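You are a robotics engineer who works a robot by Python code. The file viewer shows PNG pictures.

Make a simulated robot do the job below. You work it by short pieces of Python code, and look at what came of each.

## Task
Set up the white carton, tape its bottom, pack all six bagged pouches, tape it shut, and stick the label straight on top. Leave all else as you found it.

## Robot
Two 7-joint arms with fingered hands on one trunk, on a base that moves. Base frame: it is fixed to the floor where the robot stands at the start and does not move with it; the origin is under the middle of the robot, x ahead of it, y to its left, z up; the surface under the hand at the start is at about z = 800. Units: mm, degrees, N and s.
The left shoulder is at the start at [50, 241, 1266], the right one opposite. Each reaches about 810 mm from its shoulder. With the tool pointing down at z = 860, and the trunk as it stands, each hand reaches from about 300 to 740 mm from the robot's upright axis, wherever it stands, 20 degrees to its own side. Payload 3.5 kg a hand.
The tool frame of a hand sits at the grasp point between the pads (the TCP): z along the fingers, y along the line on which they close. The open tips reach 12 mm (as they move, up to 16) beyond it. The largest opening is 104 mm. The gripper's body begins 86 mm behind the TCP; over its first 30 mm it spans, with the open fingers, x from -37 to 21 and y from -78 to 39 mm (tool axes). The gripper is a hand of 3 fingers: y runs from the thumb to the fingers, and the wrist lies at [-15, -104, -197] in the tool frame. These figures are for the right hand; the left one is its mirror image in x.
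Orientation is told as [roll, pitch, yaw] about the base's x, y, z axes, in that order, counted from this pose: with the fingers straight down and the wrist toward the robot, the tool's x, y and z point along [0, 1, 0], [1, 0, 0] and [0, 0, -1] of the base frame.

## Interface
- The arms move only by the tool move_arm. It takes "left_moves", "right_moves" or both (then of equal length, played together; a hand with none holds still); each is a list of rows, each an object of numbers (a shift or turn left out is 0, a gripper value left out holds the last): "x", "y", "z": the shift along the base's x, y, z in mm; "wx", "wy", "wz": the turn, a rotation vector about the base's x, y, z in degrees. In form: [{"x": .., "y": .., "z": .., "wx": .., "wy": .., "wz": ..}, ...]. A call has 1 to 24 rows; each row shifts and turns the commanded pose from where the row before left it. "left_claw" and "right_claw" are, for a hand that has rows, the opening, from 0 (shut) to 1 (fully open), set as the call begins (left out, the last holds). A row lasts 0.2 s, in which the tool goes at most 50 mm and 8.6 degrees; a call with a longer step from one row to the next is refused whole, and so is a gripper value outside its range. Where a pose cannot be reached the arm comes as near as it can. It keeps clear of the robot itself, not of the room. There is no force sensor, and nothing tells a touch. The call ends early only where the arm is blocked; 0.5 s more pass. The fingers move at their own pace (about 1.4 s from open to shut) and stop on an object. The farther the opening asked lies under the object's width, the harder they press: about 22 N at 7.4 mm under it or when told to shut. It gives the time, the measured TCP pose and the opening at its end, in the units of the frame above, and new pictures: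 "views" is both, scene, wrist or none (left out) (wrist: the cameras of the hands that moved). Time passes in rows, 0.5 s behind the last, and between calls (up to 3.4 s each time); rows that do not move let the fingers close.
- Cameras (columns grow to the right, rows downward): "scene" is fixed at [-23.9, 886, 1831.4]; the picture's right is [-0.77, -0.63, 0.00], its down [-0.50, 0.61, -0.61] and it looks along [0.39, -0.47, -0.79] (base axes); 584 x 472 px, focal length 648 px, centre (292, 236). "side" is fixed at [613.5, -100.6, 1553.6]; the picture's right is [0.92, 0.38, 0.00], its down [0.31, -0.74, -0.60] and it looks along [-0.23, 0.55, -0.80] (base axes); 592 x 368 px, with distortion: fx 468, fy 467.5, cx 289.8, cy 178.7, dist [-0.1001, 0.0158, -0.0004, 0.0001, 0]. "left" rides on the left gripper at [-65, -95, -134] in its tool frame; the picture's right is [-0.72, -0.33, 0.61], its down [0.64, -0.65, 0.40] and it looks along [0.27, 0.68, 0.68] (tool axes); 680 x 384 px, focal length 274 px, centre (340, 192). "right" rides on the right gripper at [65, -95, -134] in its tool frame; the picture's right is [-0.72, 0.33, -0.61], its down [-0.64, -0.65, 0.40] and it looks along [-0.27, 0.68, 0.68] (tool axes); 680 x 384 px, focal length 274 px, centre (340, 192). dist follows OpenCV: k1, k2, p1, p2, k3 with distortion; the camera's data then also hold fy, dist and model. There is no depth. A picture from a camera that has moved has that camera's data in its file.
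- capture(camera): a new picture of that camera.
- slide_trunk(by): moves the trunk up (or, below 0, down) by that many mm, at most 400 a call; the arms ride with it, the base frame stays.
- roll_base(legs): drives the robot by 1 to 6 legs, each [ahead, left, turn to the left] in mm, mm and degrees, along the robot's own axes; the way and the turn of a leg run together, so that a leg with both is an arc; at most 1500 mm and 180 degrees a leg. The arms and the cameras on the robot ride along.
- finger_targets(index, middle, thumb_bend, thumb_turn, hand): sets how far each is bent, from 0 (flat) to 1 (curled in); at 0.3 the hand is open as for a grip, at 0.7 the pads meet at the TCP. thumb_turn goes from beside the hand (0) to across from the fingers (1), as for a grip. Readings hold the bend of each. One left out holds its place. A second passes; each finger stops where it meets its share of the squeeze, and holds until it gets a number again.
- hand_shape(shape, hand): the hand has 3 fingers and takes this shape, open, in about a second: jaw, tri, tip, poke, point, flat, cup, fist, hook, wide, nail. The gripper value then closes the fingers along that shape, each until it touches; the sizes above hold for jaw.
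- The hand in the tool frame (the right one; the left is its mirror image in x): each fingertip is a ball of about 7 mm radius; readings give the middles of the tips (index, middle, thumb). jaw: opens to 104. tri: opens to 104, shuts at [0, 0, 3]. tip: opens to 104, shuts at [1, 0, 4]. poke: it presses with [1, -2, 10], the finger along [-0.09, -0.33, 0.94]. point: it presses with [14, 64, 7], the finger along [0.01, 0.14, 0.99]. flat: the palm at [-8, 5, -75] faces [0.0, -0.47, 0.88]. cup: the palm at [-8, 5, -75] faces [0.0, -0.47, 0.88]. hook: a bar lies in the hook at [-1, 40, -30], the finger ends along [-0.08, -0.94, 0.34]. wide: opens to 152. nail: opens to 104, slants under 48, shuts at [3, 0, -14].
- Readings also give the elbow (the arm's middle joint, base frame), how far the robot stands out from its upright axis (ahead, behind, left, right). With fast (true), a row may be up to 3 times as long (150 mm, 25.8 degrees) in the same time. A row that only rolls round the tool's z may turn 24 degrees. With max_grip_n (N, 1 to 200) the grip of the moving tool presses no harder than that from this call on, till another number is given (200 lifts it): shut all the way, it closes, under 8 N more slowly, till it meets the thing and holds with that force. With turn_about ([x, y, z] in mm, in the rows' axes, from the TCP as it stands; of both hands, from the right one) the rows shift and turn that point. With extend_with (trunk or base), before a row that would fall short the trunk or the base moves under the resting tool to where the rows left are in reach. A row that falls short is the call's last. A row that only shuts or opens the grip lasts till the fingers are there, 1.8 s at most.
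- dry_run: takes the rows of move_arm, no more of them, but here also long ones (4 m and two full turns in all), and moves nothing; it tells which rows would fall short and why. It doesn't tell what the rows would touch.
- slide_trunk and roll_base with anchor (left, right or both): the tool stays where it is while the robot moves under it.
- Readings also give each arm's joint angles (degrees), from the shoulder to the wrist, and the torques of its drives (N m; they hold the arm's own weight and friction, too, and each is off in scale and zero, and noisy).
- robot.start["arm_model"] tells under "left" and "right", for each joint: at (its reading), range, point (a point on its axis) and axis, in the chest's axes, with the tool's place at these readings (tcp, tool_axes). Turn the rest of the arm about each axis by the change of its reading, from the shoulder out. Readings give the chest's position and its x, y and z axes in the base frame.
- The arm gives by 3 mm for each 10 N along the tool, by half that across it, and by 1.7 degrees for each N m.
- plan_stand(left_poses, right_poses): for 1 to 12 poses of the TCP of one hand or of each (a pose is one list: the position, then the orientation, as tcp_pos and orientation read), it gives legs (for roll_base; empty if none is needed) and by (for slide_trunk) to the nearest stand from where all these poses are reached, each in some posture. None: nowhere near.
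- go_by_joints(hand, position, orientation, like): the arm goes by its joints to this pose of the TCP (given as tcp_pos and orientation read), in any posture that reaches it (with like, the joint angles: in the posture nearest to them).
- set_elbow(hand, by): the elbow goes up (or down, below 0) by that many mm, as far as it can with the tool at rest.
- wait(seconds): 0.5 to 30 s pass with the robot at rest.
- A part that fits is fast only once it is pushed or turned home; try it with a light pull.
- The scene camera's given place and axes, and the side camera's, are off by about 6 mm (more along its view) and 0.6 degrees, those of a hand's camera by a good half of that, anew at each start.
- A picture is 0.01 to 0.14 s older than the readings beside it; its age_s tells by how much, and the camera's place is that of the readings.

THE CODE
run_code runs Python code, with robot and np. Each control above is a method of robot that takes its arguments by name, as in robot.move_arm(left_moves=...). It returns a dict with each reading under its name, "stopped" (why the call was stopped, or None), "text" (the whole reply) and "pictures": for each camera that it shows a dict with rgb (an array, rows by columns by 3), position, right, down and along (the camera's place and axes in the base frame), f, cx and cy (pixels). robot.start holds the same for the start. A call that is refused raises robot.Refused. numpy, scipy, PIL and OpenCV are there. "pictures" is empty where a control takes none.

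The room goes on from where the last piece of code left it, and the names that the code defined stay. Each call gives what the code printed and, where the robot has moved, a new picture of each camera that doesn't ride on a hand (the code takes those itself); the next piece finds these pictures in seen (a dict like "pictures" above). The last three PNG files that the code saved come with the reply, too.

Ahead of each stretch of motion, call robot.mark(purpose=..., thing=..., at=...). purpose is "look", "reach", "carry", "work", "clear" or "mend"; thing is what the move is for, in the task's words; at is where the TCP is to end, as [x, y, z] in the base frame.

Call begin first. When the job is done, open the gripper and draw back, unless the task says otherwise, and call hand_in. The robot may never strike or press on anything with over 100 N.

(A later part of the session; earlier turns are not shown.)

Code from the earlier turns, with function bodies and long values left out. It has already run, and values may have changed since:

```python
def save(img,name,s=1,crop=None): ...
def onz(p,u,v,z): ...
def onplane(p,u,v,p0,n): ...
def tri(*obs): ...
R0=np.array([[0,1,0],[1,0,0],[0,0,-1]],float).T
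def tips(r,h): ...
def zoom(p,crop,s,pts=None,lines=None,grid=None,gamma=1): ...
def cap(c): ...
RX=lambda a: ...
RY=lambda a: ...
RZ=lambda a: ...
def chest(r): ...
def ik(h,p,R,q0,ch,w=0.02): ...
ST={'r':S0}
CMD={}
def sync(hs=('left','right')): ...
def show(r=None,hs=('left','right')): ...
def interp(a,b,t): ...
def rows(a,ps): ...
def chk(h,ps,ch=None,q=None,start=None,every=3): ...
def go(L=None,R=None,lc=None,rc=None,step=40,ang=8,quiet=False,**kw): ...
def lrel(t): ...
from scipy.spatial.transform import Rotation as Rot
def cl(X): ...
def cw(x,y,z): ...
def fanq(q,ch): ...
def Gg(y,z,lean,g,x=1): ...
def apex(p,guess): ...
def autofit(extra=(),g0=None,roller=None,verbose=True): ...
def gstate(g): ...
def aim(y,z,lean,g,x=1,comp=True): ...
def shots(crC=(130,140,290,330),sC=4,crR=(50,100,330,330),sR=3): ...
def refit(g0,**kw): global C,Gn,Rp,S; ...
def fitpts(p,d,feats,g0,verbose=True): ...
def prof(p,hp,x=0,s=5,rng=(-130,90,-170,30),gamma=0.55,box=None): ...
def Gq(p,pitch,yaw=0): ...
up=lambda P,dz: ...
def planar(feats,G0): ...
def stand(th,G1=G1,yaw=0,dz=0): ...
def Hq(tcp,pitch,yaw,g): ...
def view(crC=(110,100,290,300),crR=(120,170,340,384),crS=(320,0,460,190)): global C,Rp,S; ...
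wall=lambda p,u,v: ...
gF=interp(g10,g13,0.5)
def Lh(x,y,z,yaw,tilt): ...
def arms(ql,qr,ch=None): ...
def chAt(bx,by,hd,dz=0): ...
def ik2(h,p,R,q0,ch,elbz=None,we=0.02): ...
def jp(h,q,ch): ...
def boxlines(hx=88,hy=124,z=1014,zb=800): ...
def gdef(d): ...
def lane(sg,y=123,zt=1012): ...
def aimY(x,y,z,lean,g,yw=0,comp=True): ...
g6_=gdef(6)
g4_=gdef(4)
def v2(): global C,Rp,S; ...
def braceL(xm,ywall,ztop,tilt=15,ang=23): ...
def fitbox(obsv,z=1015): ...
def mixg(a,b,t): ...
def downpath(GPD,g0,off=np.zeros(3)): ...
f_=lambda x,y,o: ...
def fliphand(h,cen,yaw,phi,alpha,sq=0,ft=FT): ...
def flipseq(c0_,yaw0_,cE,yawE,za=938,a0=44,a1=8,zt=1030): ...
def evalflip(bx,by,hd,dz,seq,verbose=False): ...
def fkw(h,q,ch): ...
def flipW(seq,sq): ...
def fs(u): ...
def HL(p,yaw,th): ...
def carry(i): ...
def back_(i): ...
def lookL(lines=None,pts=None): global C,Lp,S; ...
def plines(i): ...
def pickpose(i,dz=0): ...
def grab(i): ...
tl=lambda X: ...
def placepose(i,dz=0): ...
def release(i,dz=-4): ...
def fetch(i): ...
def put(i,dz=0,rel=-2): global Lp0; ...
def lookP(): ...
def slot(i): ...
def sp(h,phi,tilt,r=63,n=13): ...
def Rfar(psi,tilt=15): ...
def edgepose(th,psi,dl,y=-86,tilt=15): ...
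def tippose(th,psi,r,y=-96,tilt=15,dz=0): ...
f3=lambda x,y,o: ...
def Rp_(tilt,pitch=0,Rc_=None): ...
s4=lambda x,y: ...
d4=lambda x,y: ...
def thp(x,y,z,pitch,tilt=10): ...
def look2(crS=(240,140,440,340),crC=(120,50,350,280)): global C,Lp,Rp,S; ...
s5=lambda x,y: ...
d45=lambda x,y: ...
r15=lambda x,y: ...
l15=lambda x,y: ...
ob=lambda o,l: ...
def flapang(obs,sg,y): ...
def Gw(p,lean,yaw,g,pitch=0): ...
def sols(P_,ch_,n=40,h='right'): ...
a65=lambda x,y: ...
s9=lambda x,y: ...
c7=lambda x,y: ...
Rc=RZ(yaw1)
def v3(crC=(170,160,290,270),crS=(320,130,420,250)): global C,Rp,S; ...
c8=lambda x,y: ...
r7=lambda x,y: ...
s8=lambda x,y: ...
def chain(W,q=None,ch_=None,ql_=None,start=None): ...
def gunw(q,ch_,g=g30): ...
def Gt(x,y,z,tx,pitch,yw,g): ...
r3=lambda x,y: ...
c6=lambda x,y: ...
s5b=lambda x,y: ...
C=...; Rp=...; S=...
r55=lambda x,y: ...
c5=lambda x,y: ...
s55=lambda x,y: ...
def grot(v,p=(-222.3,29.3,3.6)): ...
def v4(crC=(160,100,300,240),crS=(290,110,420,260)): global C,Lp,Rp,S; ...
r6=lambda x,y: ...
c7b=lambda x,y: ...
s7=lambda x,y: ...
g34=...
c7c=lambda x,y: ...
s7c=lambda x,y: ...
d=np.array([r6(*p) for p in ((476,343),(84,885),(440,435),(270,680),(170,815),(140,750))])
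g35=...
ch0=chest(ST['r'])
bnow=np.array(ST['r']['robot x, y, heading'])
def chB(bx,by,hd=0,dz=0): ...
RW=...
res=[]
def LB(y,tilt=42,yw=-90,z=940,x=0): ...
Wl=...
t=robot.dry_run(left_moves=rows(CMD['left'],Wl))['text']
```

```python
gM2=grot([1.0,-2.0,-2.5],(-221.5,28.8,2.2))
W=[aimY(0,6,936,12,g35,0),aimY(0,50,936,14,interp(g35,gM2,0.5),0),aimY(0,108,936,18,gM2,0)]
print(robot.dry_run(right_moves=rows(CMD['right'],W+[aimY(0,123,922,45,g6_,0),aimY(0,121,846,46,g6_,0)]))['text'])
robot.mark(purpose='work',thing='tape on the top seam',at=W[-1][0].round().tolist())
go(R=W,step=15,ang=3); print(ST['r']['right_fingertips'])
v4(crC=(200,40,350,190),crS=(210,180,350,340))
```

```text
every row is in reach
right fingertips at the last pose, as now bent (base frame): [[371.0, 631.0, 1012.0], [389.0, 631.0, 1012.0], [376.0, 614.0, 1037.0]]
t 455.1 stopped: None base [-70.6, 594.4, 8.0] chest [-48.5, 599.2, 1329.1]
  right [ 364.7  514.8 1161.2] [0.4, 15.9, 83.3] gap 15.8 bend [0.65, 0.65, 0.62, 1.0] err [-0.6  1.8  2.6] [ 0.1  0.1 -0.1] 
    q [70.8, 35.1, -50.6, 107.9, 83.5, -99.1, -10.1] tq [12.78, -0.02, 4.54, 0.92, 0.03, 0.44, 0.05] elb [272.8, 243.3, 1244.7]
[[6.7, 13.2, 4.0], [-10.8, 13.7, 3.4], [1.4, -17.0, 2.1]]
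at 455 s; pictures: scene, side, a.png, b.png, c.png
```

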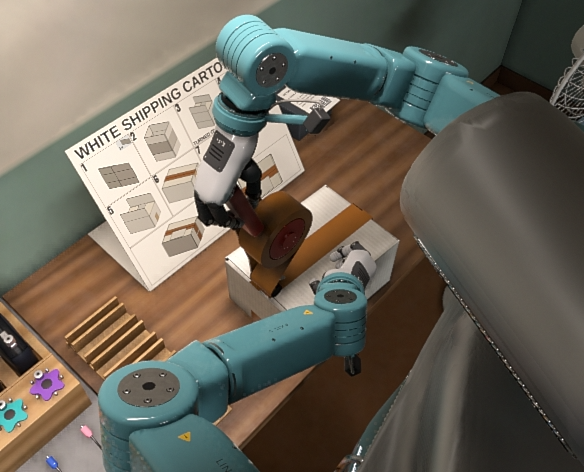

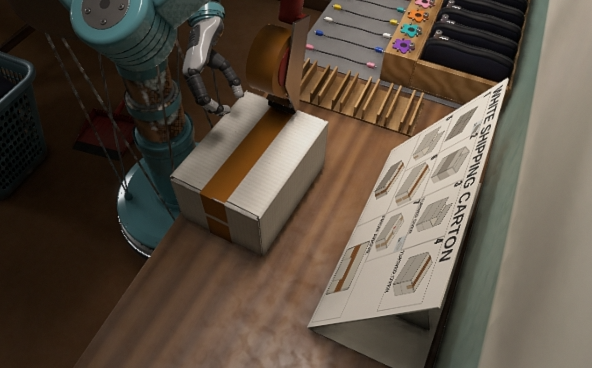

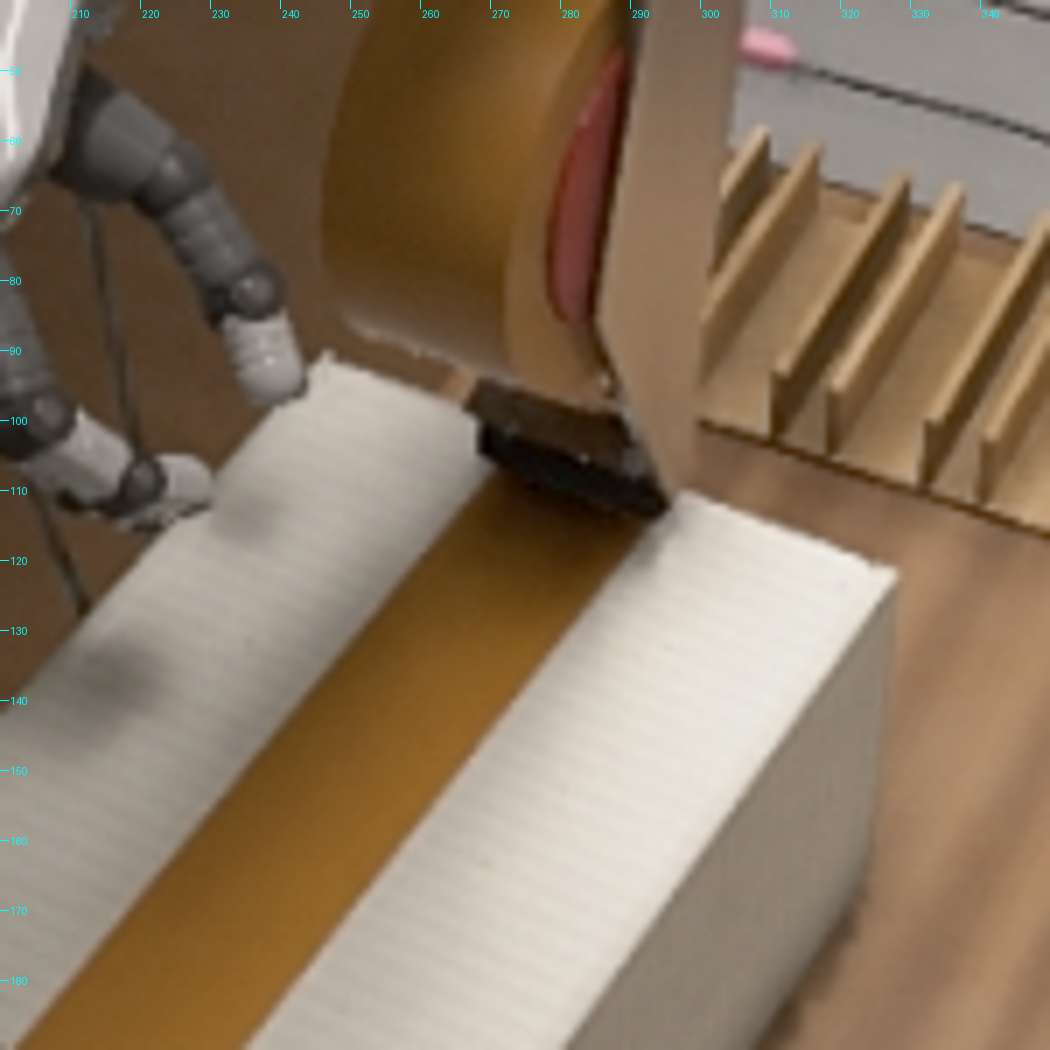

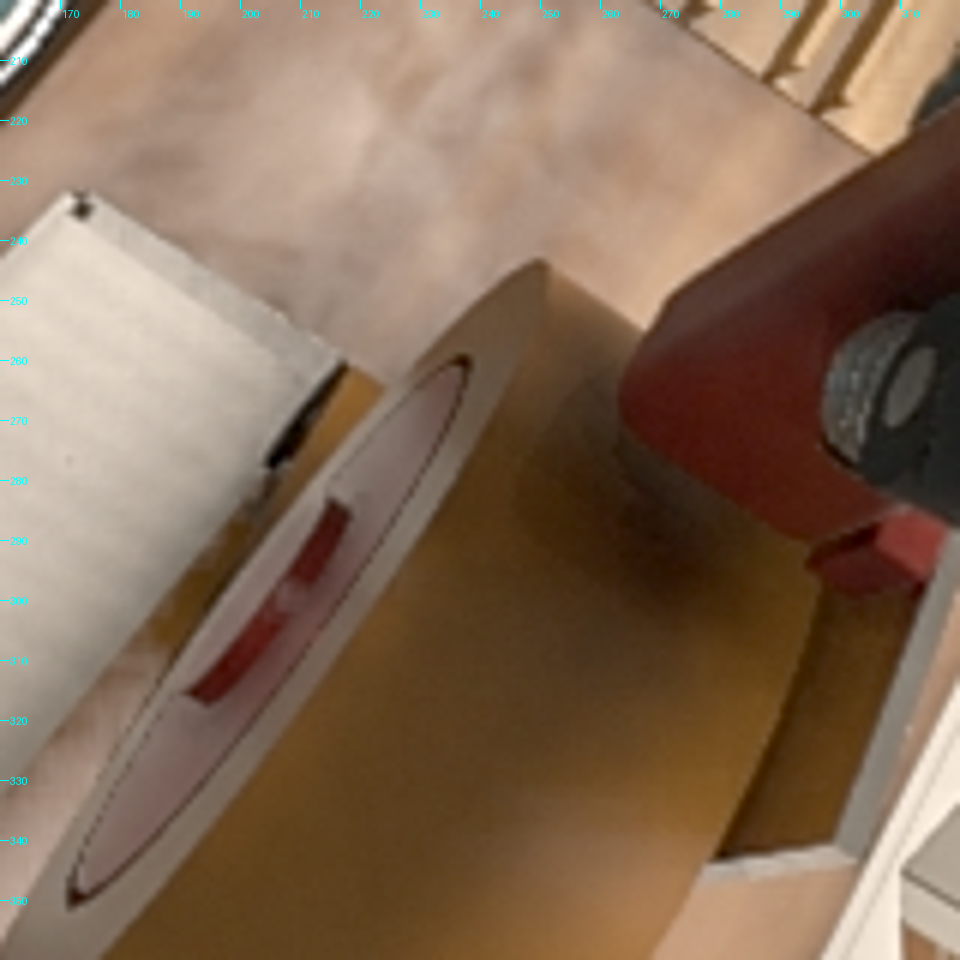

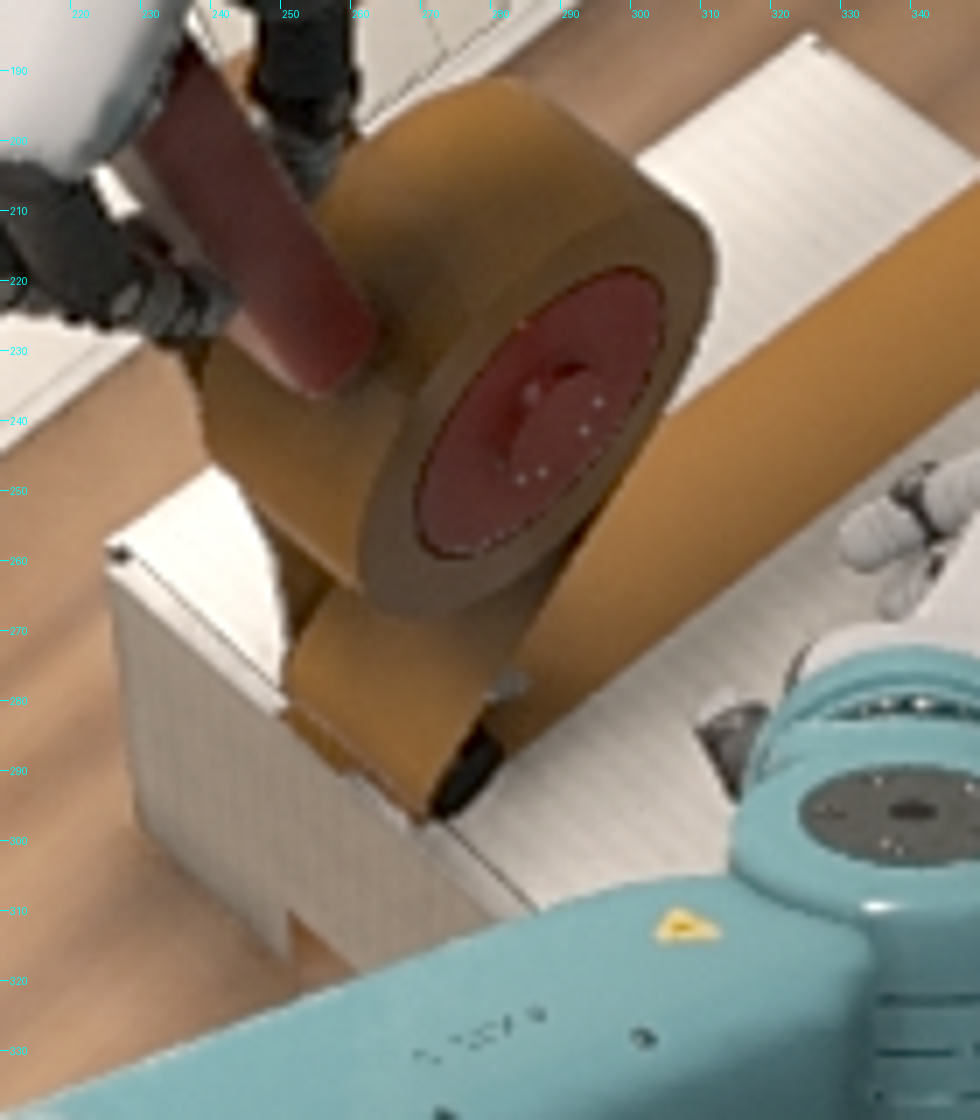

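```python
s7d=lambda x,y:(S,210+x/7,180+y/7)
print('roller end',cl(tri((Rp,*r6(307,415)),s7d(468,772))[0]),'wall edge',cl(onz(Rp,*r6(200,270),927)),cl(onz(Rp,*r6(320,345),927)),cl(onz(*s7d(200,650),927)),'foot',cl(onz(*s7d(140,835),800)),cl(onz(*s7d(270,945),800)))
gW=grot([0,-1.7,6],(-222.5,28.1,3.0)); gFr=grot([0,-2,3],(-222,28.3,2.6))
Wl=[LB(22,z=965,x=-30),LB(12,z=953,x=-3),LB(12,z=940.5,x=0)]
Wr=[aimY(0,116,937,27,gM2,0),aimY(0,134,936,39,gFr,0),aimY(0,139,913,46,gW,0),aimY(0,131,918,46,gW,0),aimY(0,123,925,46,gW,0)]
t=robot.dry_run(left_moves=rows(CMD['left'],Wl))['text'];print(t)
if t.startswith('every'):
    robot.mark(purpose='reach',thing='white carton',at=Wl[-1][0].round().tolist())
    go(L=Wl,step=[25,20,8]); print([cl(t).round(1) for t in tips(ST['r'],'left')])
    v4(crC=(200,40,350,190),crS=(210,180,350,340))
```

```text
roller end [-27.4 110.  949.6] wall edge [-60.7 121.6 927. ] [-32.7 122.6 927. ] [ 51.9 124.2 927. ] foot [ 86.5 124.2 800. ] [ 38.4 121.2 800. ]
every row is in reach
left fingertips at the last pose, as now bent (base frame): [[347.0, 352.0, 936.0], [359.0, 352.0, 947.0], [357.0, 404.0, 936.0]]
t 456.8 stopped: None base [-70.6, 594.4, 8.0] chest [-48.6, 598.8, 1329.1]
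  left [350.2 377.3 942. ] [42.0, -4.7, -96.7] gap 39.4 bend [0.56, 0.56, 0.55, 1.0] err [-1.3  0.7  1.5] [-0.2  0.  -0. ] 
    q [61.8, -15.0, -104.8, 68.9, 14.5, -29.6, 7.4] tq [9.61, -3.77, 4.94, 1.86, -0.21, 0.15, 0.06] elb [190.7, 769.8, 1174.3]
[array([ -3.3, -14.7, 938.2]), array([  8.9, -12.4, 948.8]), array([  1. ,  38.8, 938.9])]
at 457 s; pictures: scene, side, a.png, b.png, c.png
```

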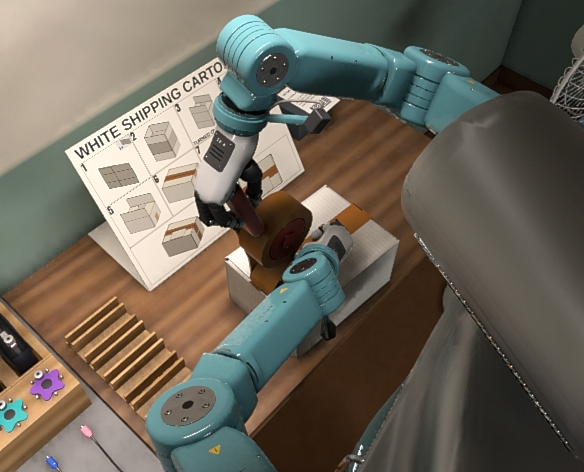

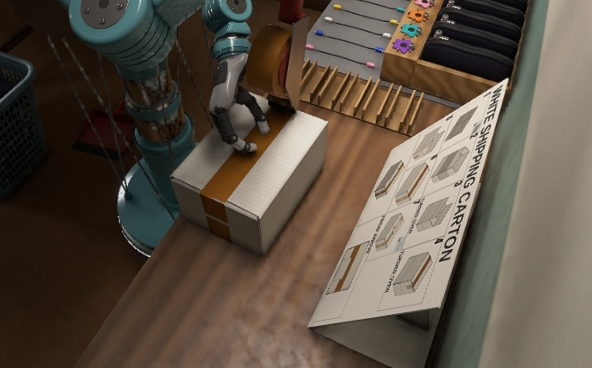

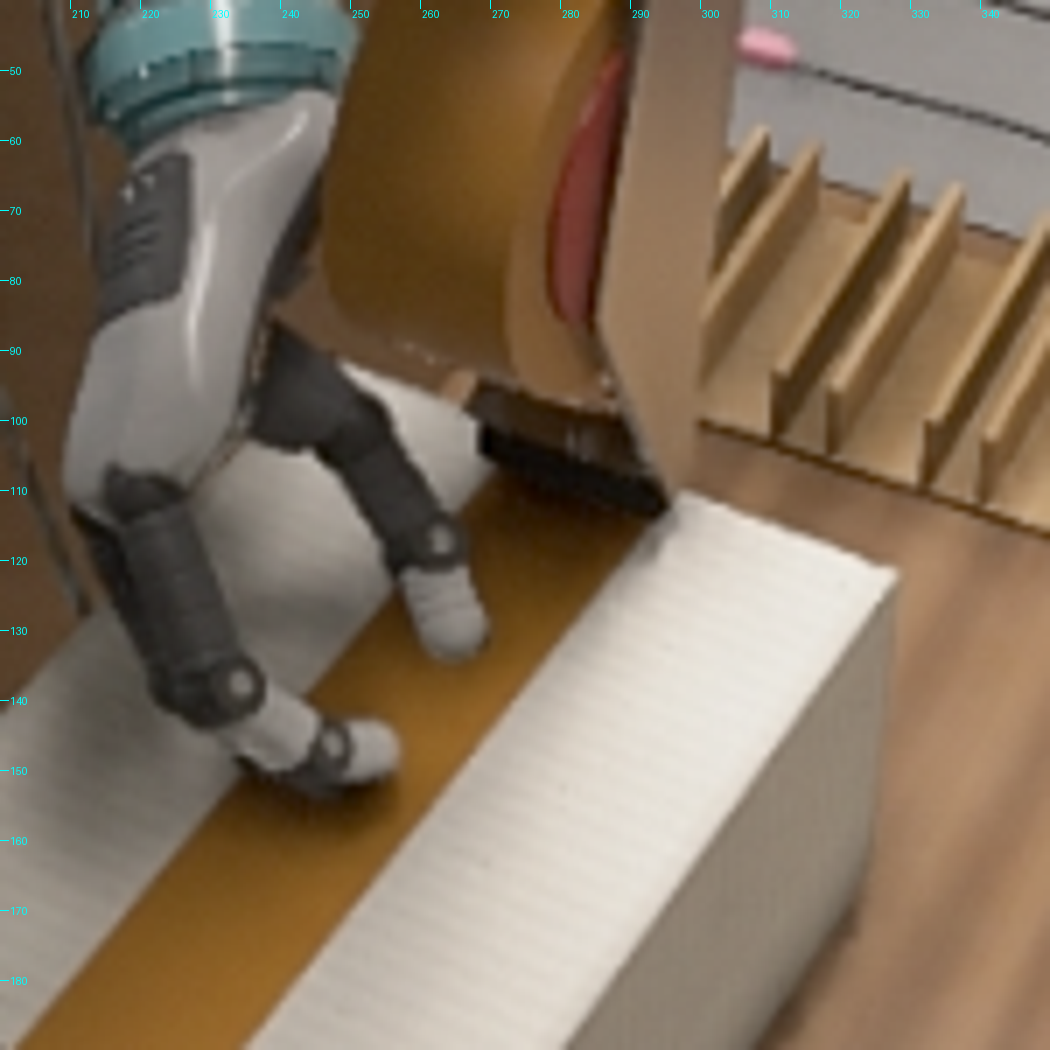

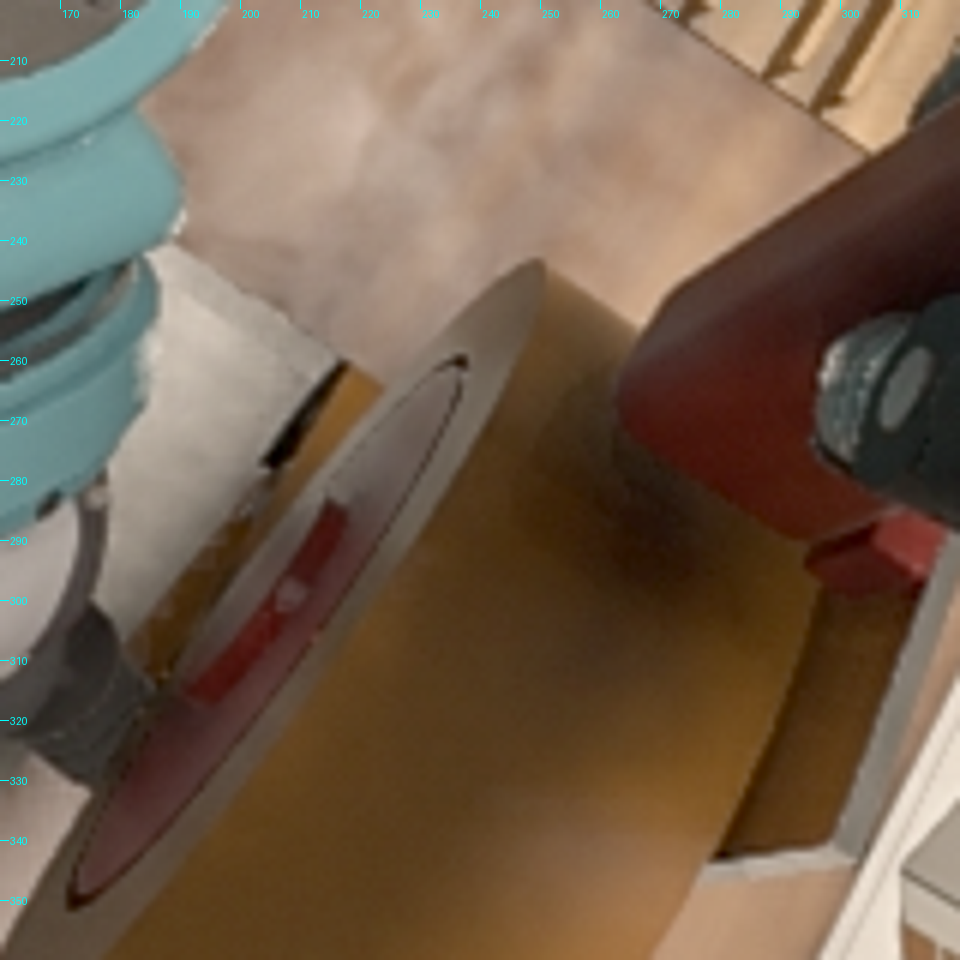

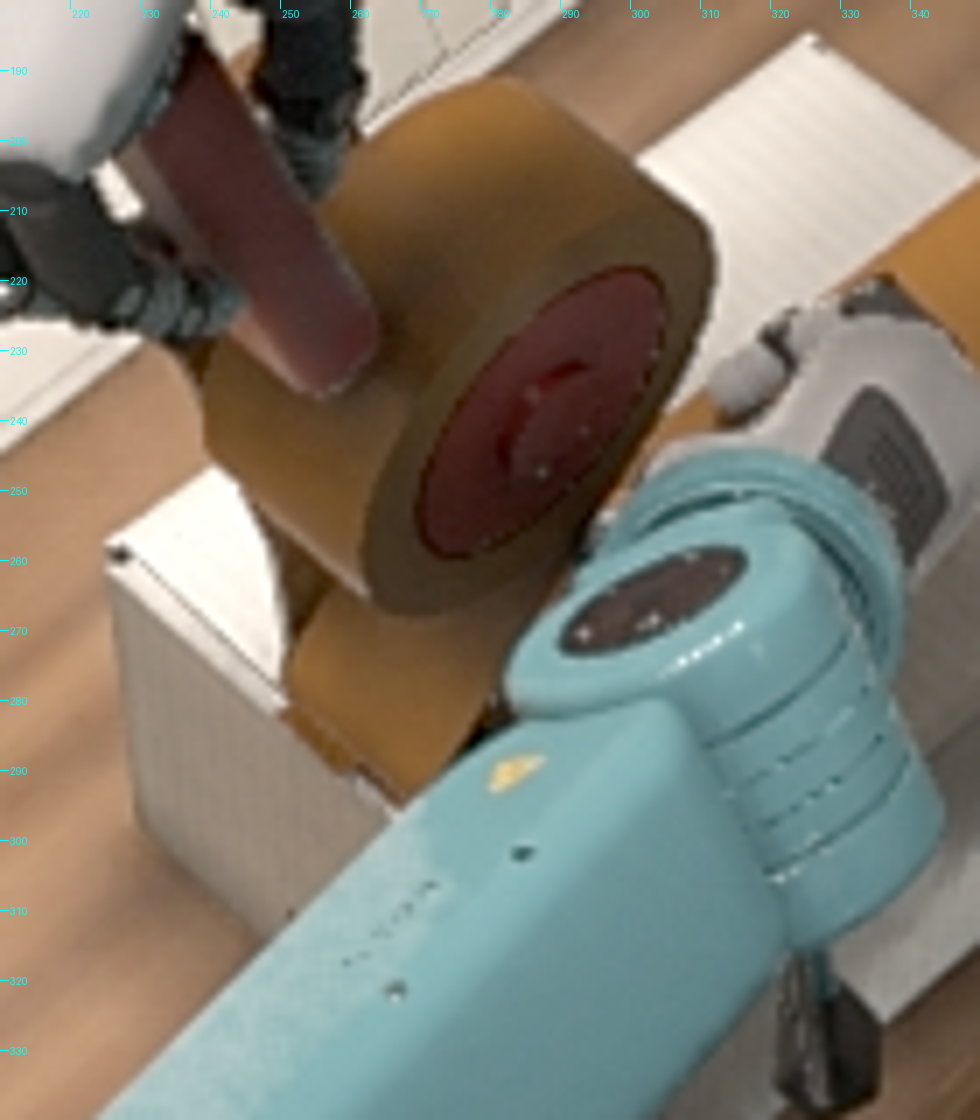

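```python
Ld=LB(12,z=935.5,x=0)
robot.mark(purpose='work',thing='tape on the top, left end wall',at=aimY(0,121,846,47,gW,0)[0].round().tolist())
go(L=[Ld]*5,R=Wr,step=[15,18,12,8,8],ang=4); print([cl(t).round(1) for t in tips(ST['r'],'left')],ST['r']['right_fingertips'])
v4(crC=(200,40,350,190),crS=(170,220,310,380))
```

```text
t 460.6 stopped: None base [-70.6, 594.4, 8.0] chest [-49.9, 598.3, 1331.0]
  left [351.9 377.1 942. ] [42.4, -4.3, -96.8] gap 39.5 bend [0.55, 0.56, 0.55, 1.0] err [0.4 0.5 6.5] [ 0.2 -0.4 -0.1] 
    q [58.6, -14.9, -101.3, 67.9, 15.1, -30.2, 0.9] tq [5.3, -1.69, 1.38, 0.35, 1.29, -0.23, 0.47] elb [184.2, 769.1, 1165.6]
  right [ 378.2  631.1 1103.8] [1.1, 50.4, 85.1] gap 17.0 bend [0.64, 0.64, 0.62, 1.0] err [0.3 4.3 1. ] [ 2.1 -0.4  0.2] 
    q [90.3, -4.8, -90.2, 59.4, 85.7, -102.0, -12.3] tq [15.92, 0.67, 3.15, -0.52, -0.39, -2.36, -0.08] elb [293.9, 457.9, 1314.1]
[array([ -1.8, -14.7, 937.4]), array([ 10.6, -12.5, 948.7]), array([  3.4,  39.5, 938.6])] [[7.3, 14.8, 3.8], [-10.3, 15.1, 2.7], [1.0, -15.4, 2.1]]
at 461 s; pictures: scene, side, a.png, b.png, c.png
```

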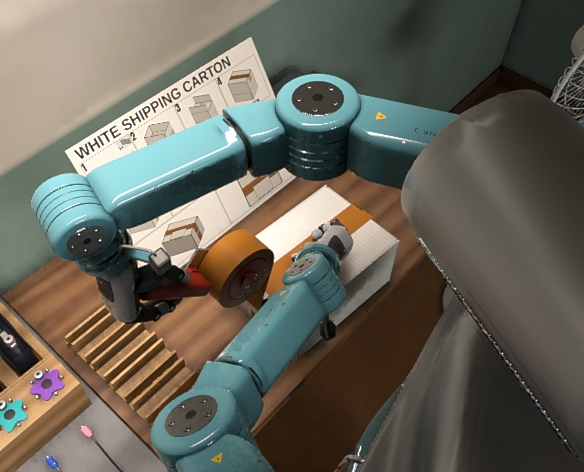

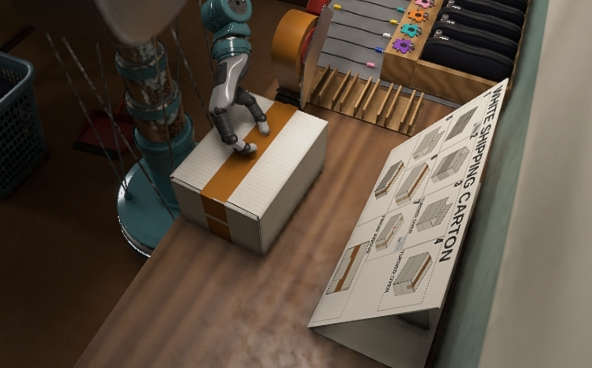

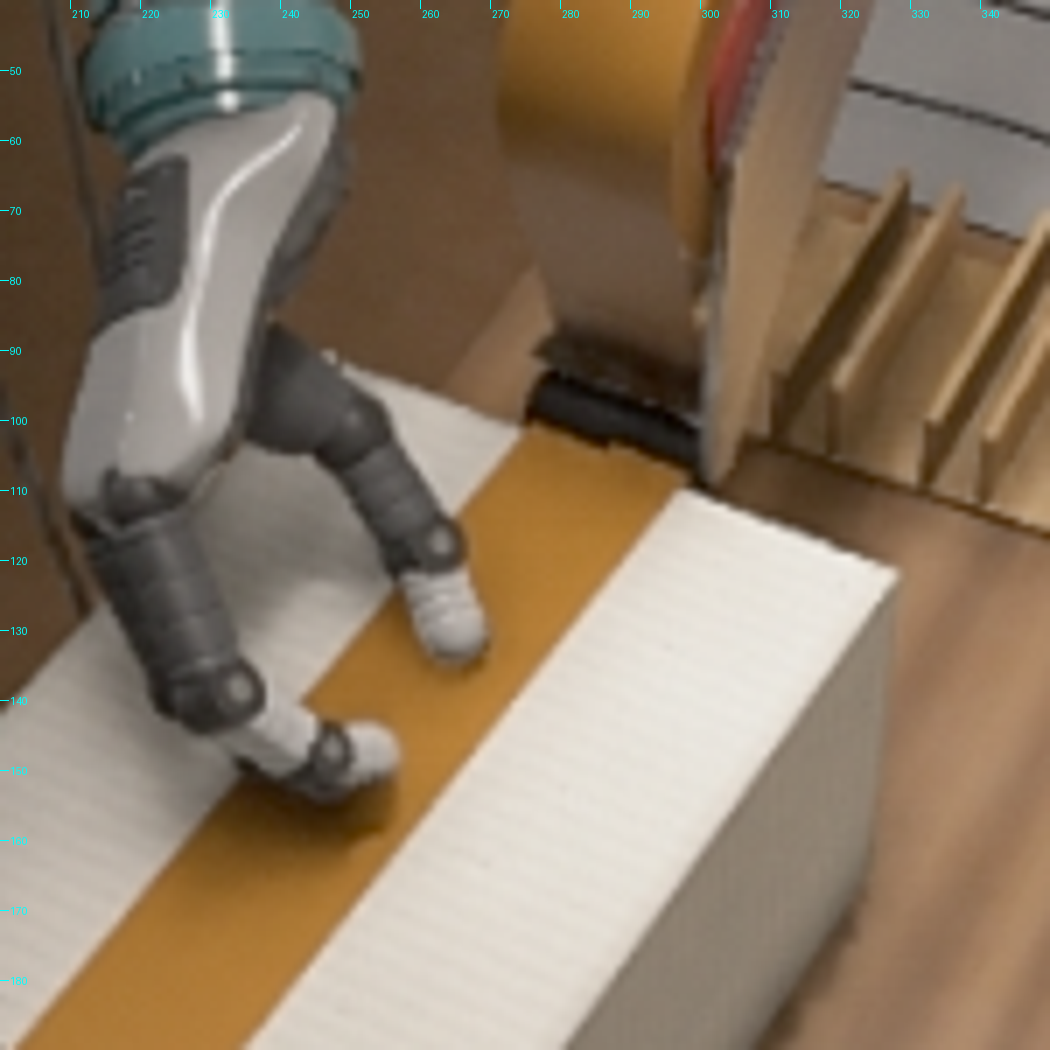

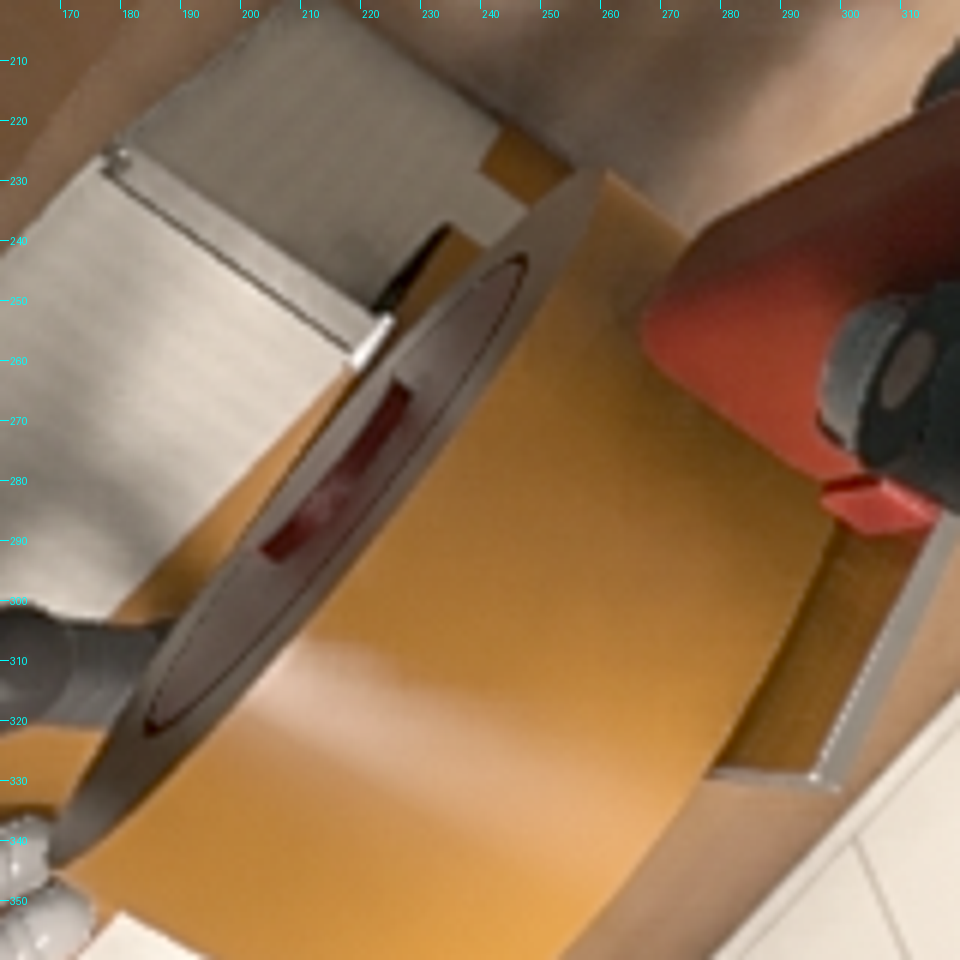

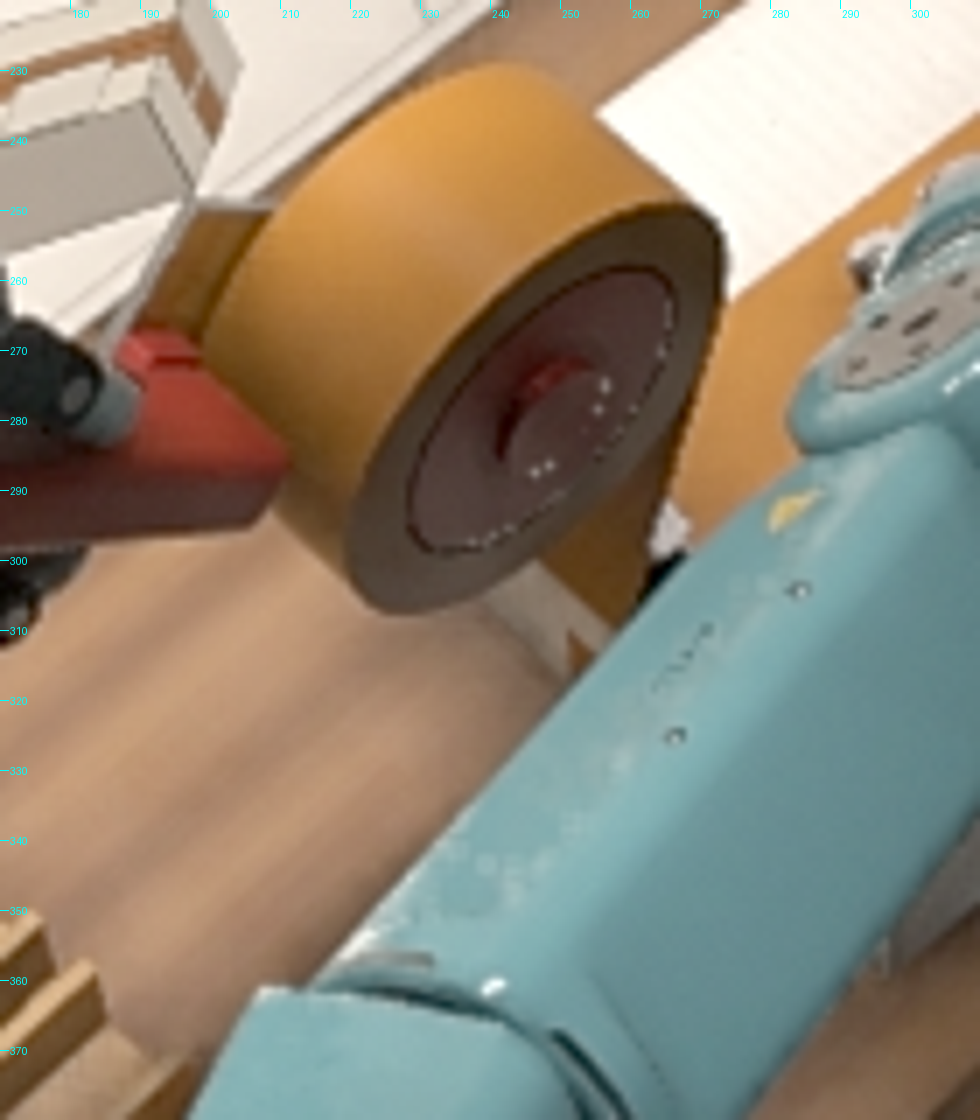

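```python
W=[aimY(0,122,903,47,gW,0),aimY(0,121,864,48,gW,0),aimY(0,121,846,48,gW,0)]
go(R=W,step=[10,10,9]); show(hs=['left'])
v4(crC=(200,40,350,190),crS=(170,220,310,380))
```

```text
t 463.0 stopped: None base [-70.6, 594.5, 8.0] chest [-49.8, 598.4, 1331.0]
  right [ 379.6  635.8 1020.4] [1.3, 52.5, 85.4] gap 16.3 bend [0.63, 0.63, 0.63, 1.0] err [1.3 5.  1.6] [ 2.  -0.4  0.3] 
    q [81.6, -10.1, -94.6, 48.6, 79.8, -95.9, -16.6] tq [15.1, 1.29, 2.24, -0.46, -0.7, -2.53, -0.02] elb [276.8, 481.5, 1272.5]
t 463.0 stopped: None base [-70.6, 594.5, 8.0] chest [-49.8, 598.4, 1331.0]
  left [351.7 377.7 943.1] [42.5, -4.5, -97.4] gap 39.0 bend [0.55, 0.56, 0.53, 1.0] err [0.2 1.1 7.6] [-0.1 -0.5 -0.7] 
    q [58.7, -14.9, -101.3, 67.9, 15.3, -29.7, 0.8] tq [4.59, -0.63, 0.76, 0.76, 1.5, -0.45, 0.55] elb [183.1, 767.5, 1171.3]
at 463 s; pictures: scene, side, a.png, b.png, c.png
```

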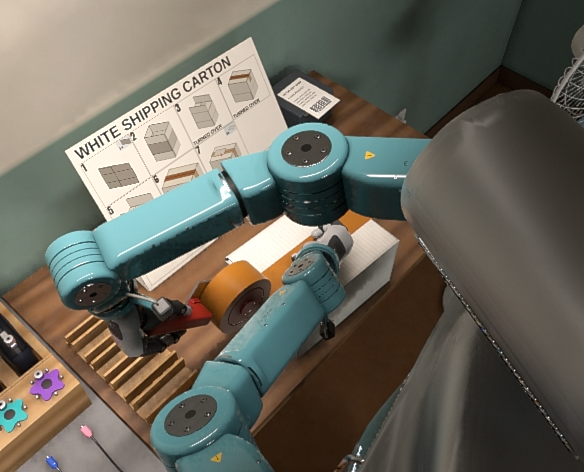

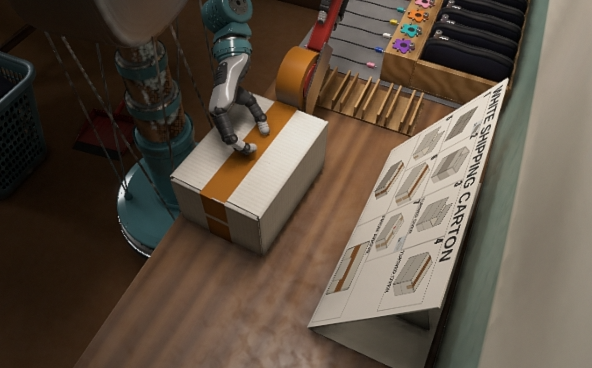

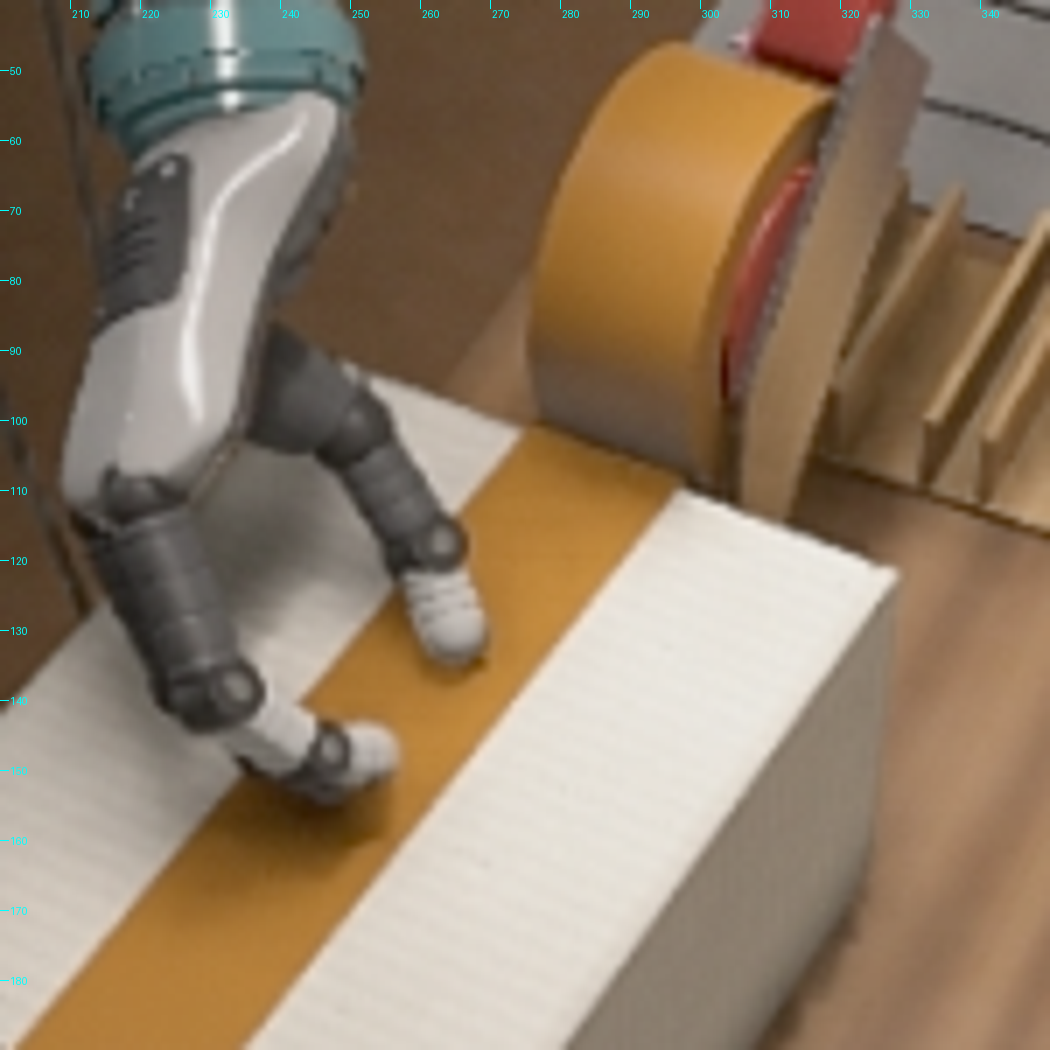

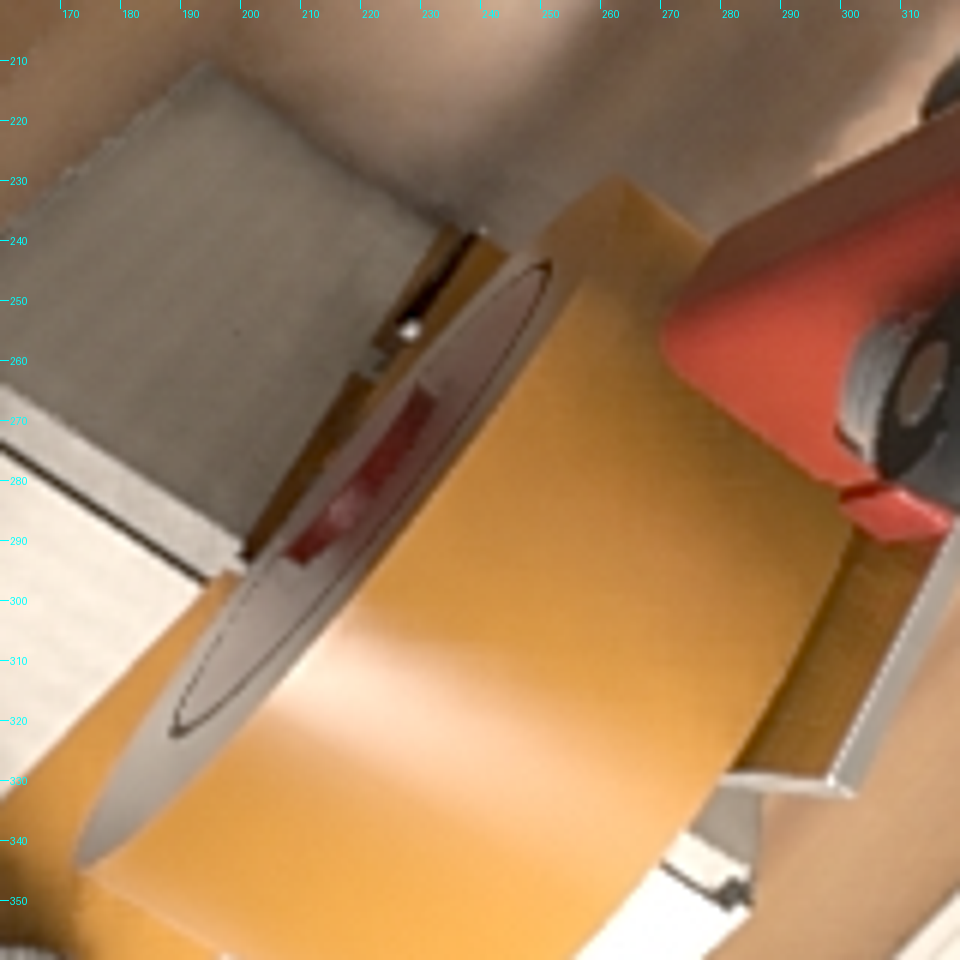

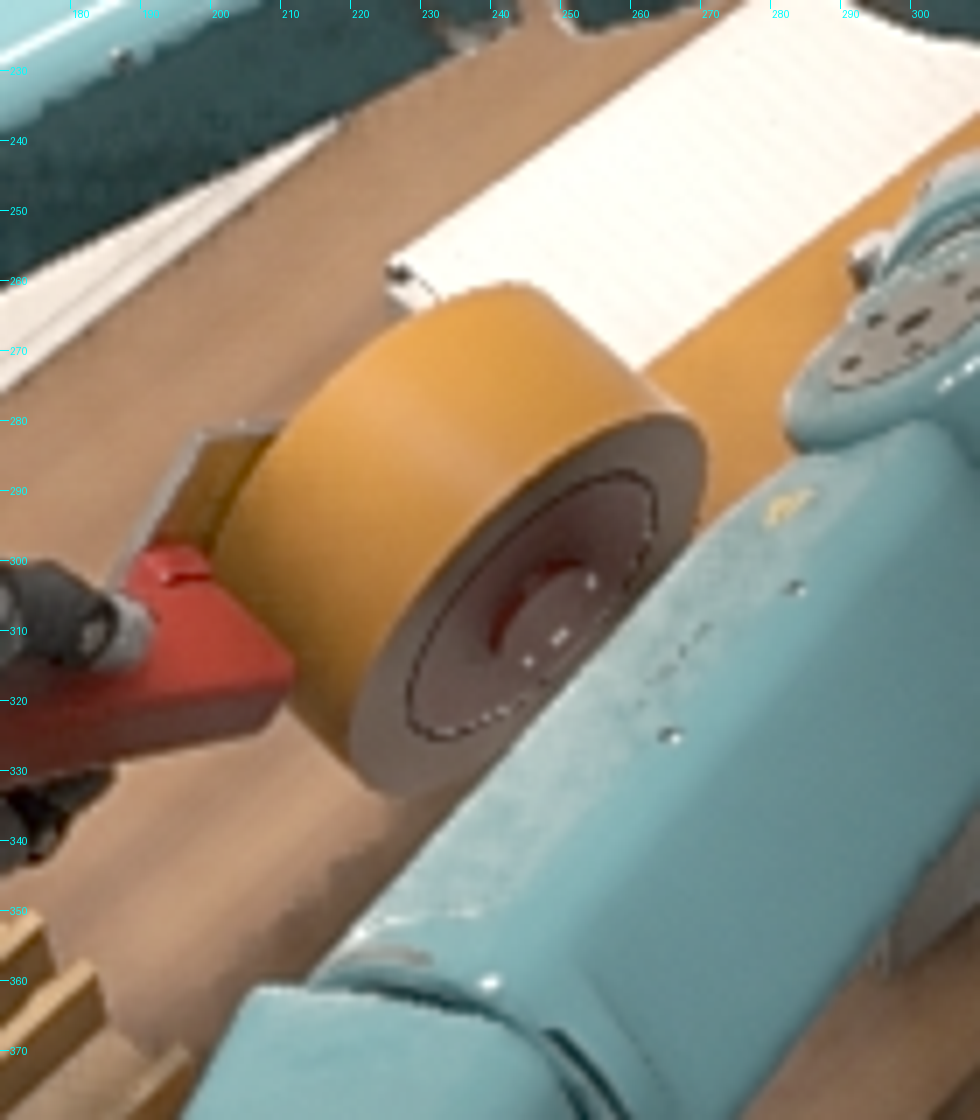

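```python
wl=lambda p,u,v: cl(onplane(p,u,v,cw(0,123,900),Rc[:,1]))
for p in ((243,548),(355,375),(375,342),(450,222)): print(wl(Rp,*r6(*p)))
d=np.array([r6(*p) for p in ((548,262),(174,737),(500,365),(330,590),(240,690),(230,605))])
g36=fitpts(Rp,d,[(Rp,[0,0,27],r6(440,276)),(Rp,[-180.6,71,-26],r6(850,793)),(S,[-105.5,58.2,28.5],(170+552/7,220+615/7))],gW)
print('vs gF',Rot.from_matrix(g36[1]@gF[1].T).as_rotvec(degrees=True)); gstate(g36)
out=[aimY(0,150,852,46,gW,0),aimY(0,175,900,40,gFr,0),aimY(0,180,985,30,gFr,0),aimY(0,160,1020,22,gFr,0)]
print(robot.dry_run(right_moves=rows(CMD['right'],out))['text']); chain(out)
```

```text
[-24.7 123.  924.3]
[-24.1 123.  868.1]
[-24.1 123.  855. ]
[-24.  123.  796.8]
grip [-217.4   29.7   -0.1] rot [  1.1 -36.2   7.1] res [ 0.   0.7  0.4  0.5  0.4  1.9 -1.1 -0.1 -1.3  0.1 -1.4  2.6  0.4  0.4  0.8 -0.5  0.  -0.   0. ]
tips in gun [[-212.    15.6    7.6]
 [-211.    14.1   -9.5]
 [-217.4   44.5   -0.1]]
vs gF [ 0.1 -2.9  6.4]
roller [  3.3 138.3 847. ] lean 45.6 s axis [-1.0, -0.023, -0.015]
every row is in reach
right fingertips at the last pose, as now bent (base frame): [[367.0, 593.0, 1230.0], [384.0, 592.0, 1229.0], [371.0, 566.0, 1244.0]]
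    [ 381.  654. 1030.] [ 83. -16. -97.  40.  83. -95. -20.] 0.0 [ 264.  510. 1280.] [ 409.  744. 1232.] fan 622 arms 173.0
    [ 382.  659. 1091.] [ 94.  -6. -97.  57.  94. -91. -13.] 0.0 [ 289.  464. 1330.] [ 407.  717. 1306.] fan 622 arms 173.0
    [ 379.  630. 1194.] [108.   8. -96.  75. 107. -87. -10.] 0.0 [ 295.  390. 1406.] [ 399.  650. 1416.] fan 619 arms 177.0
    [ 373.  580. 1239.] [113.  23. -93.  88. 111. -84. -11.] 0.0 [ 285.  312. 1428.] [ 390.  569. 1462.] fan 596 arms 195.0
at 463 s; pictures: scene, side
```

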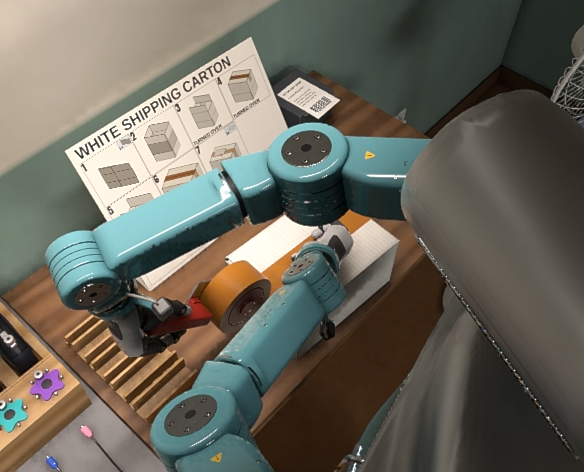

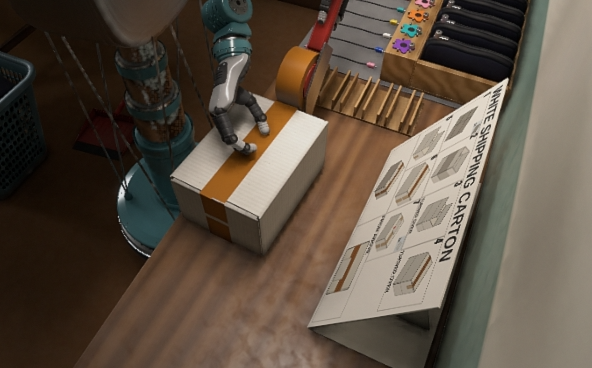

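```python
gF3=grot([0,-2.5,3],(-221,28.6,2))
out=[aimY(1,158,850,45,gW,0),aimY(5,215,870,29,gF3,0),aimY(12,280,892,12,gF3,0)]
t=robot.dry_run(right_moves=rows(CMD['right'],out))['text']; print(t); chain(out)
X,e=tri((C,301.5,58+0),(S,72,315)) if False else (None,None)
if t.startswith('every'):
    robot.mark(purpose='work',thing='tape on the top, left end wall',at=out[-1][0].round().tolist())
    go(R=out,step=[15,20,22],ang=5); show(hs=['left']); print(ST['r']['right_fingertips'])
    Rp=cap('right');C=cap('side');S=cap('scene')
    save(zoom(C,(220,0,400,170),6,gamma=0.7,grid=10),'a.png');save(zoom(Rp,(60,150,340,384),3.6,gamma=0.7,grid=10),'b.png');save(zoom(S,(110,220,310,420),5,gamma=0.7,grid=10),'c.png')
```

```text
every row is in reach
right fingertips at the last pose, as now bent (base frame): [[389.0, 674.0, 1110.0], [406.0, 673.0, 1109.0], [393.0, 645.0, 1119.0]]
    [ 383.  658. 1030.] [ 83. -16. -96.  39.  83. -95. -20.] 0.1 [ 262.  512. 1281.] [ 410.  745. 1234.] fan 622 arms 173.0
    [ 388.  659. 1080.] [ 91.   3. -93.  68.  92. -82. -11.] 0.0 [ 301.  418. 1320.] [ 410.  675. 1302.] fan 616 arms 179.0
    [ 395.  659. 1117.] [ 91.  16. -87.  82.  93. -72. -10.] 0.0 [ 306.  350. 1324.] [ 409.  610. 1335.] fan 587 arms 183.0
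t 466.3 stopped: None base [-70.6, 594.4, 8.0] chest [-48.3, 599.5, 1326.5]
  right [ 394.6  660.  1118.2] [0.8, 15.7, 84.5] gap 16.0 bend [0.65, 0.65, 0.63, 1.0] err [-0.2  0.5  1.1] [-0.2 -0.3  0.1] 
    q [85.9, 15.2, -78.2, 82.9, 86.4, -78.0, -9.9] tq [16.83, -0.01, 6.8, 0.82, 0.2, 0.45, 0.05] elb [305.4, 352.9, 1293.8]
t 466.3 stopped: None base [-70.6, 594.4, 8.0] chest [-48.3, 599.5, 1326.5]
  left [350.9 377.9 942.4] [42.4, -4.2, -97.0] gap 39.6 bend [0.56, 0.56, 0.54, 1.0] err [-0.6  1.3  6.9] [ 0.3 -0.4 -0.3] 
    q [59.1, -14.7, -101.1, 68.9, 15.5, -31.0, 0.9] tq [4.95, -1.27, 1.55, 0.6, 1.12, -0.32, 0.5] elb [183.7, 767.6, 1164.2]
[[7.4, 13.4, 4.4], [-10.8, 15.2, 3.0], [1.7, -17.2, 3.3]]
at 466 s; pictures: scene, side, a.png, b.png, c.png
```

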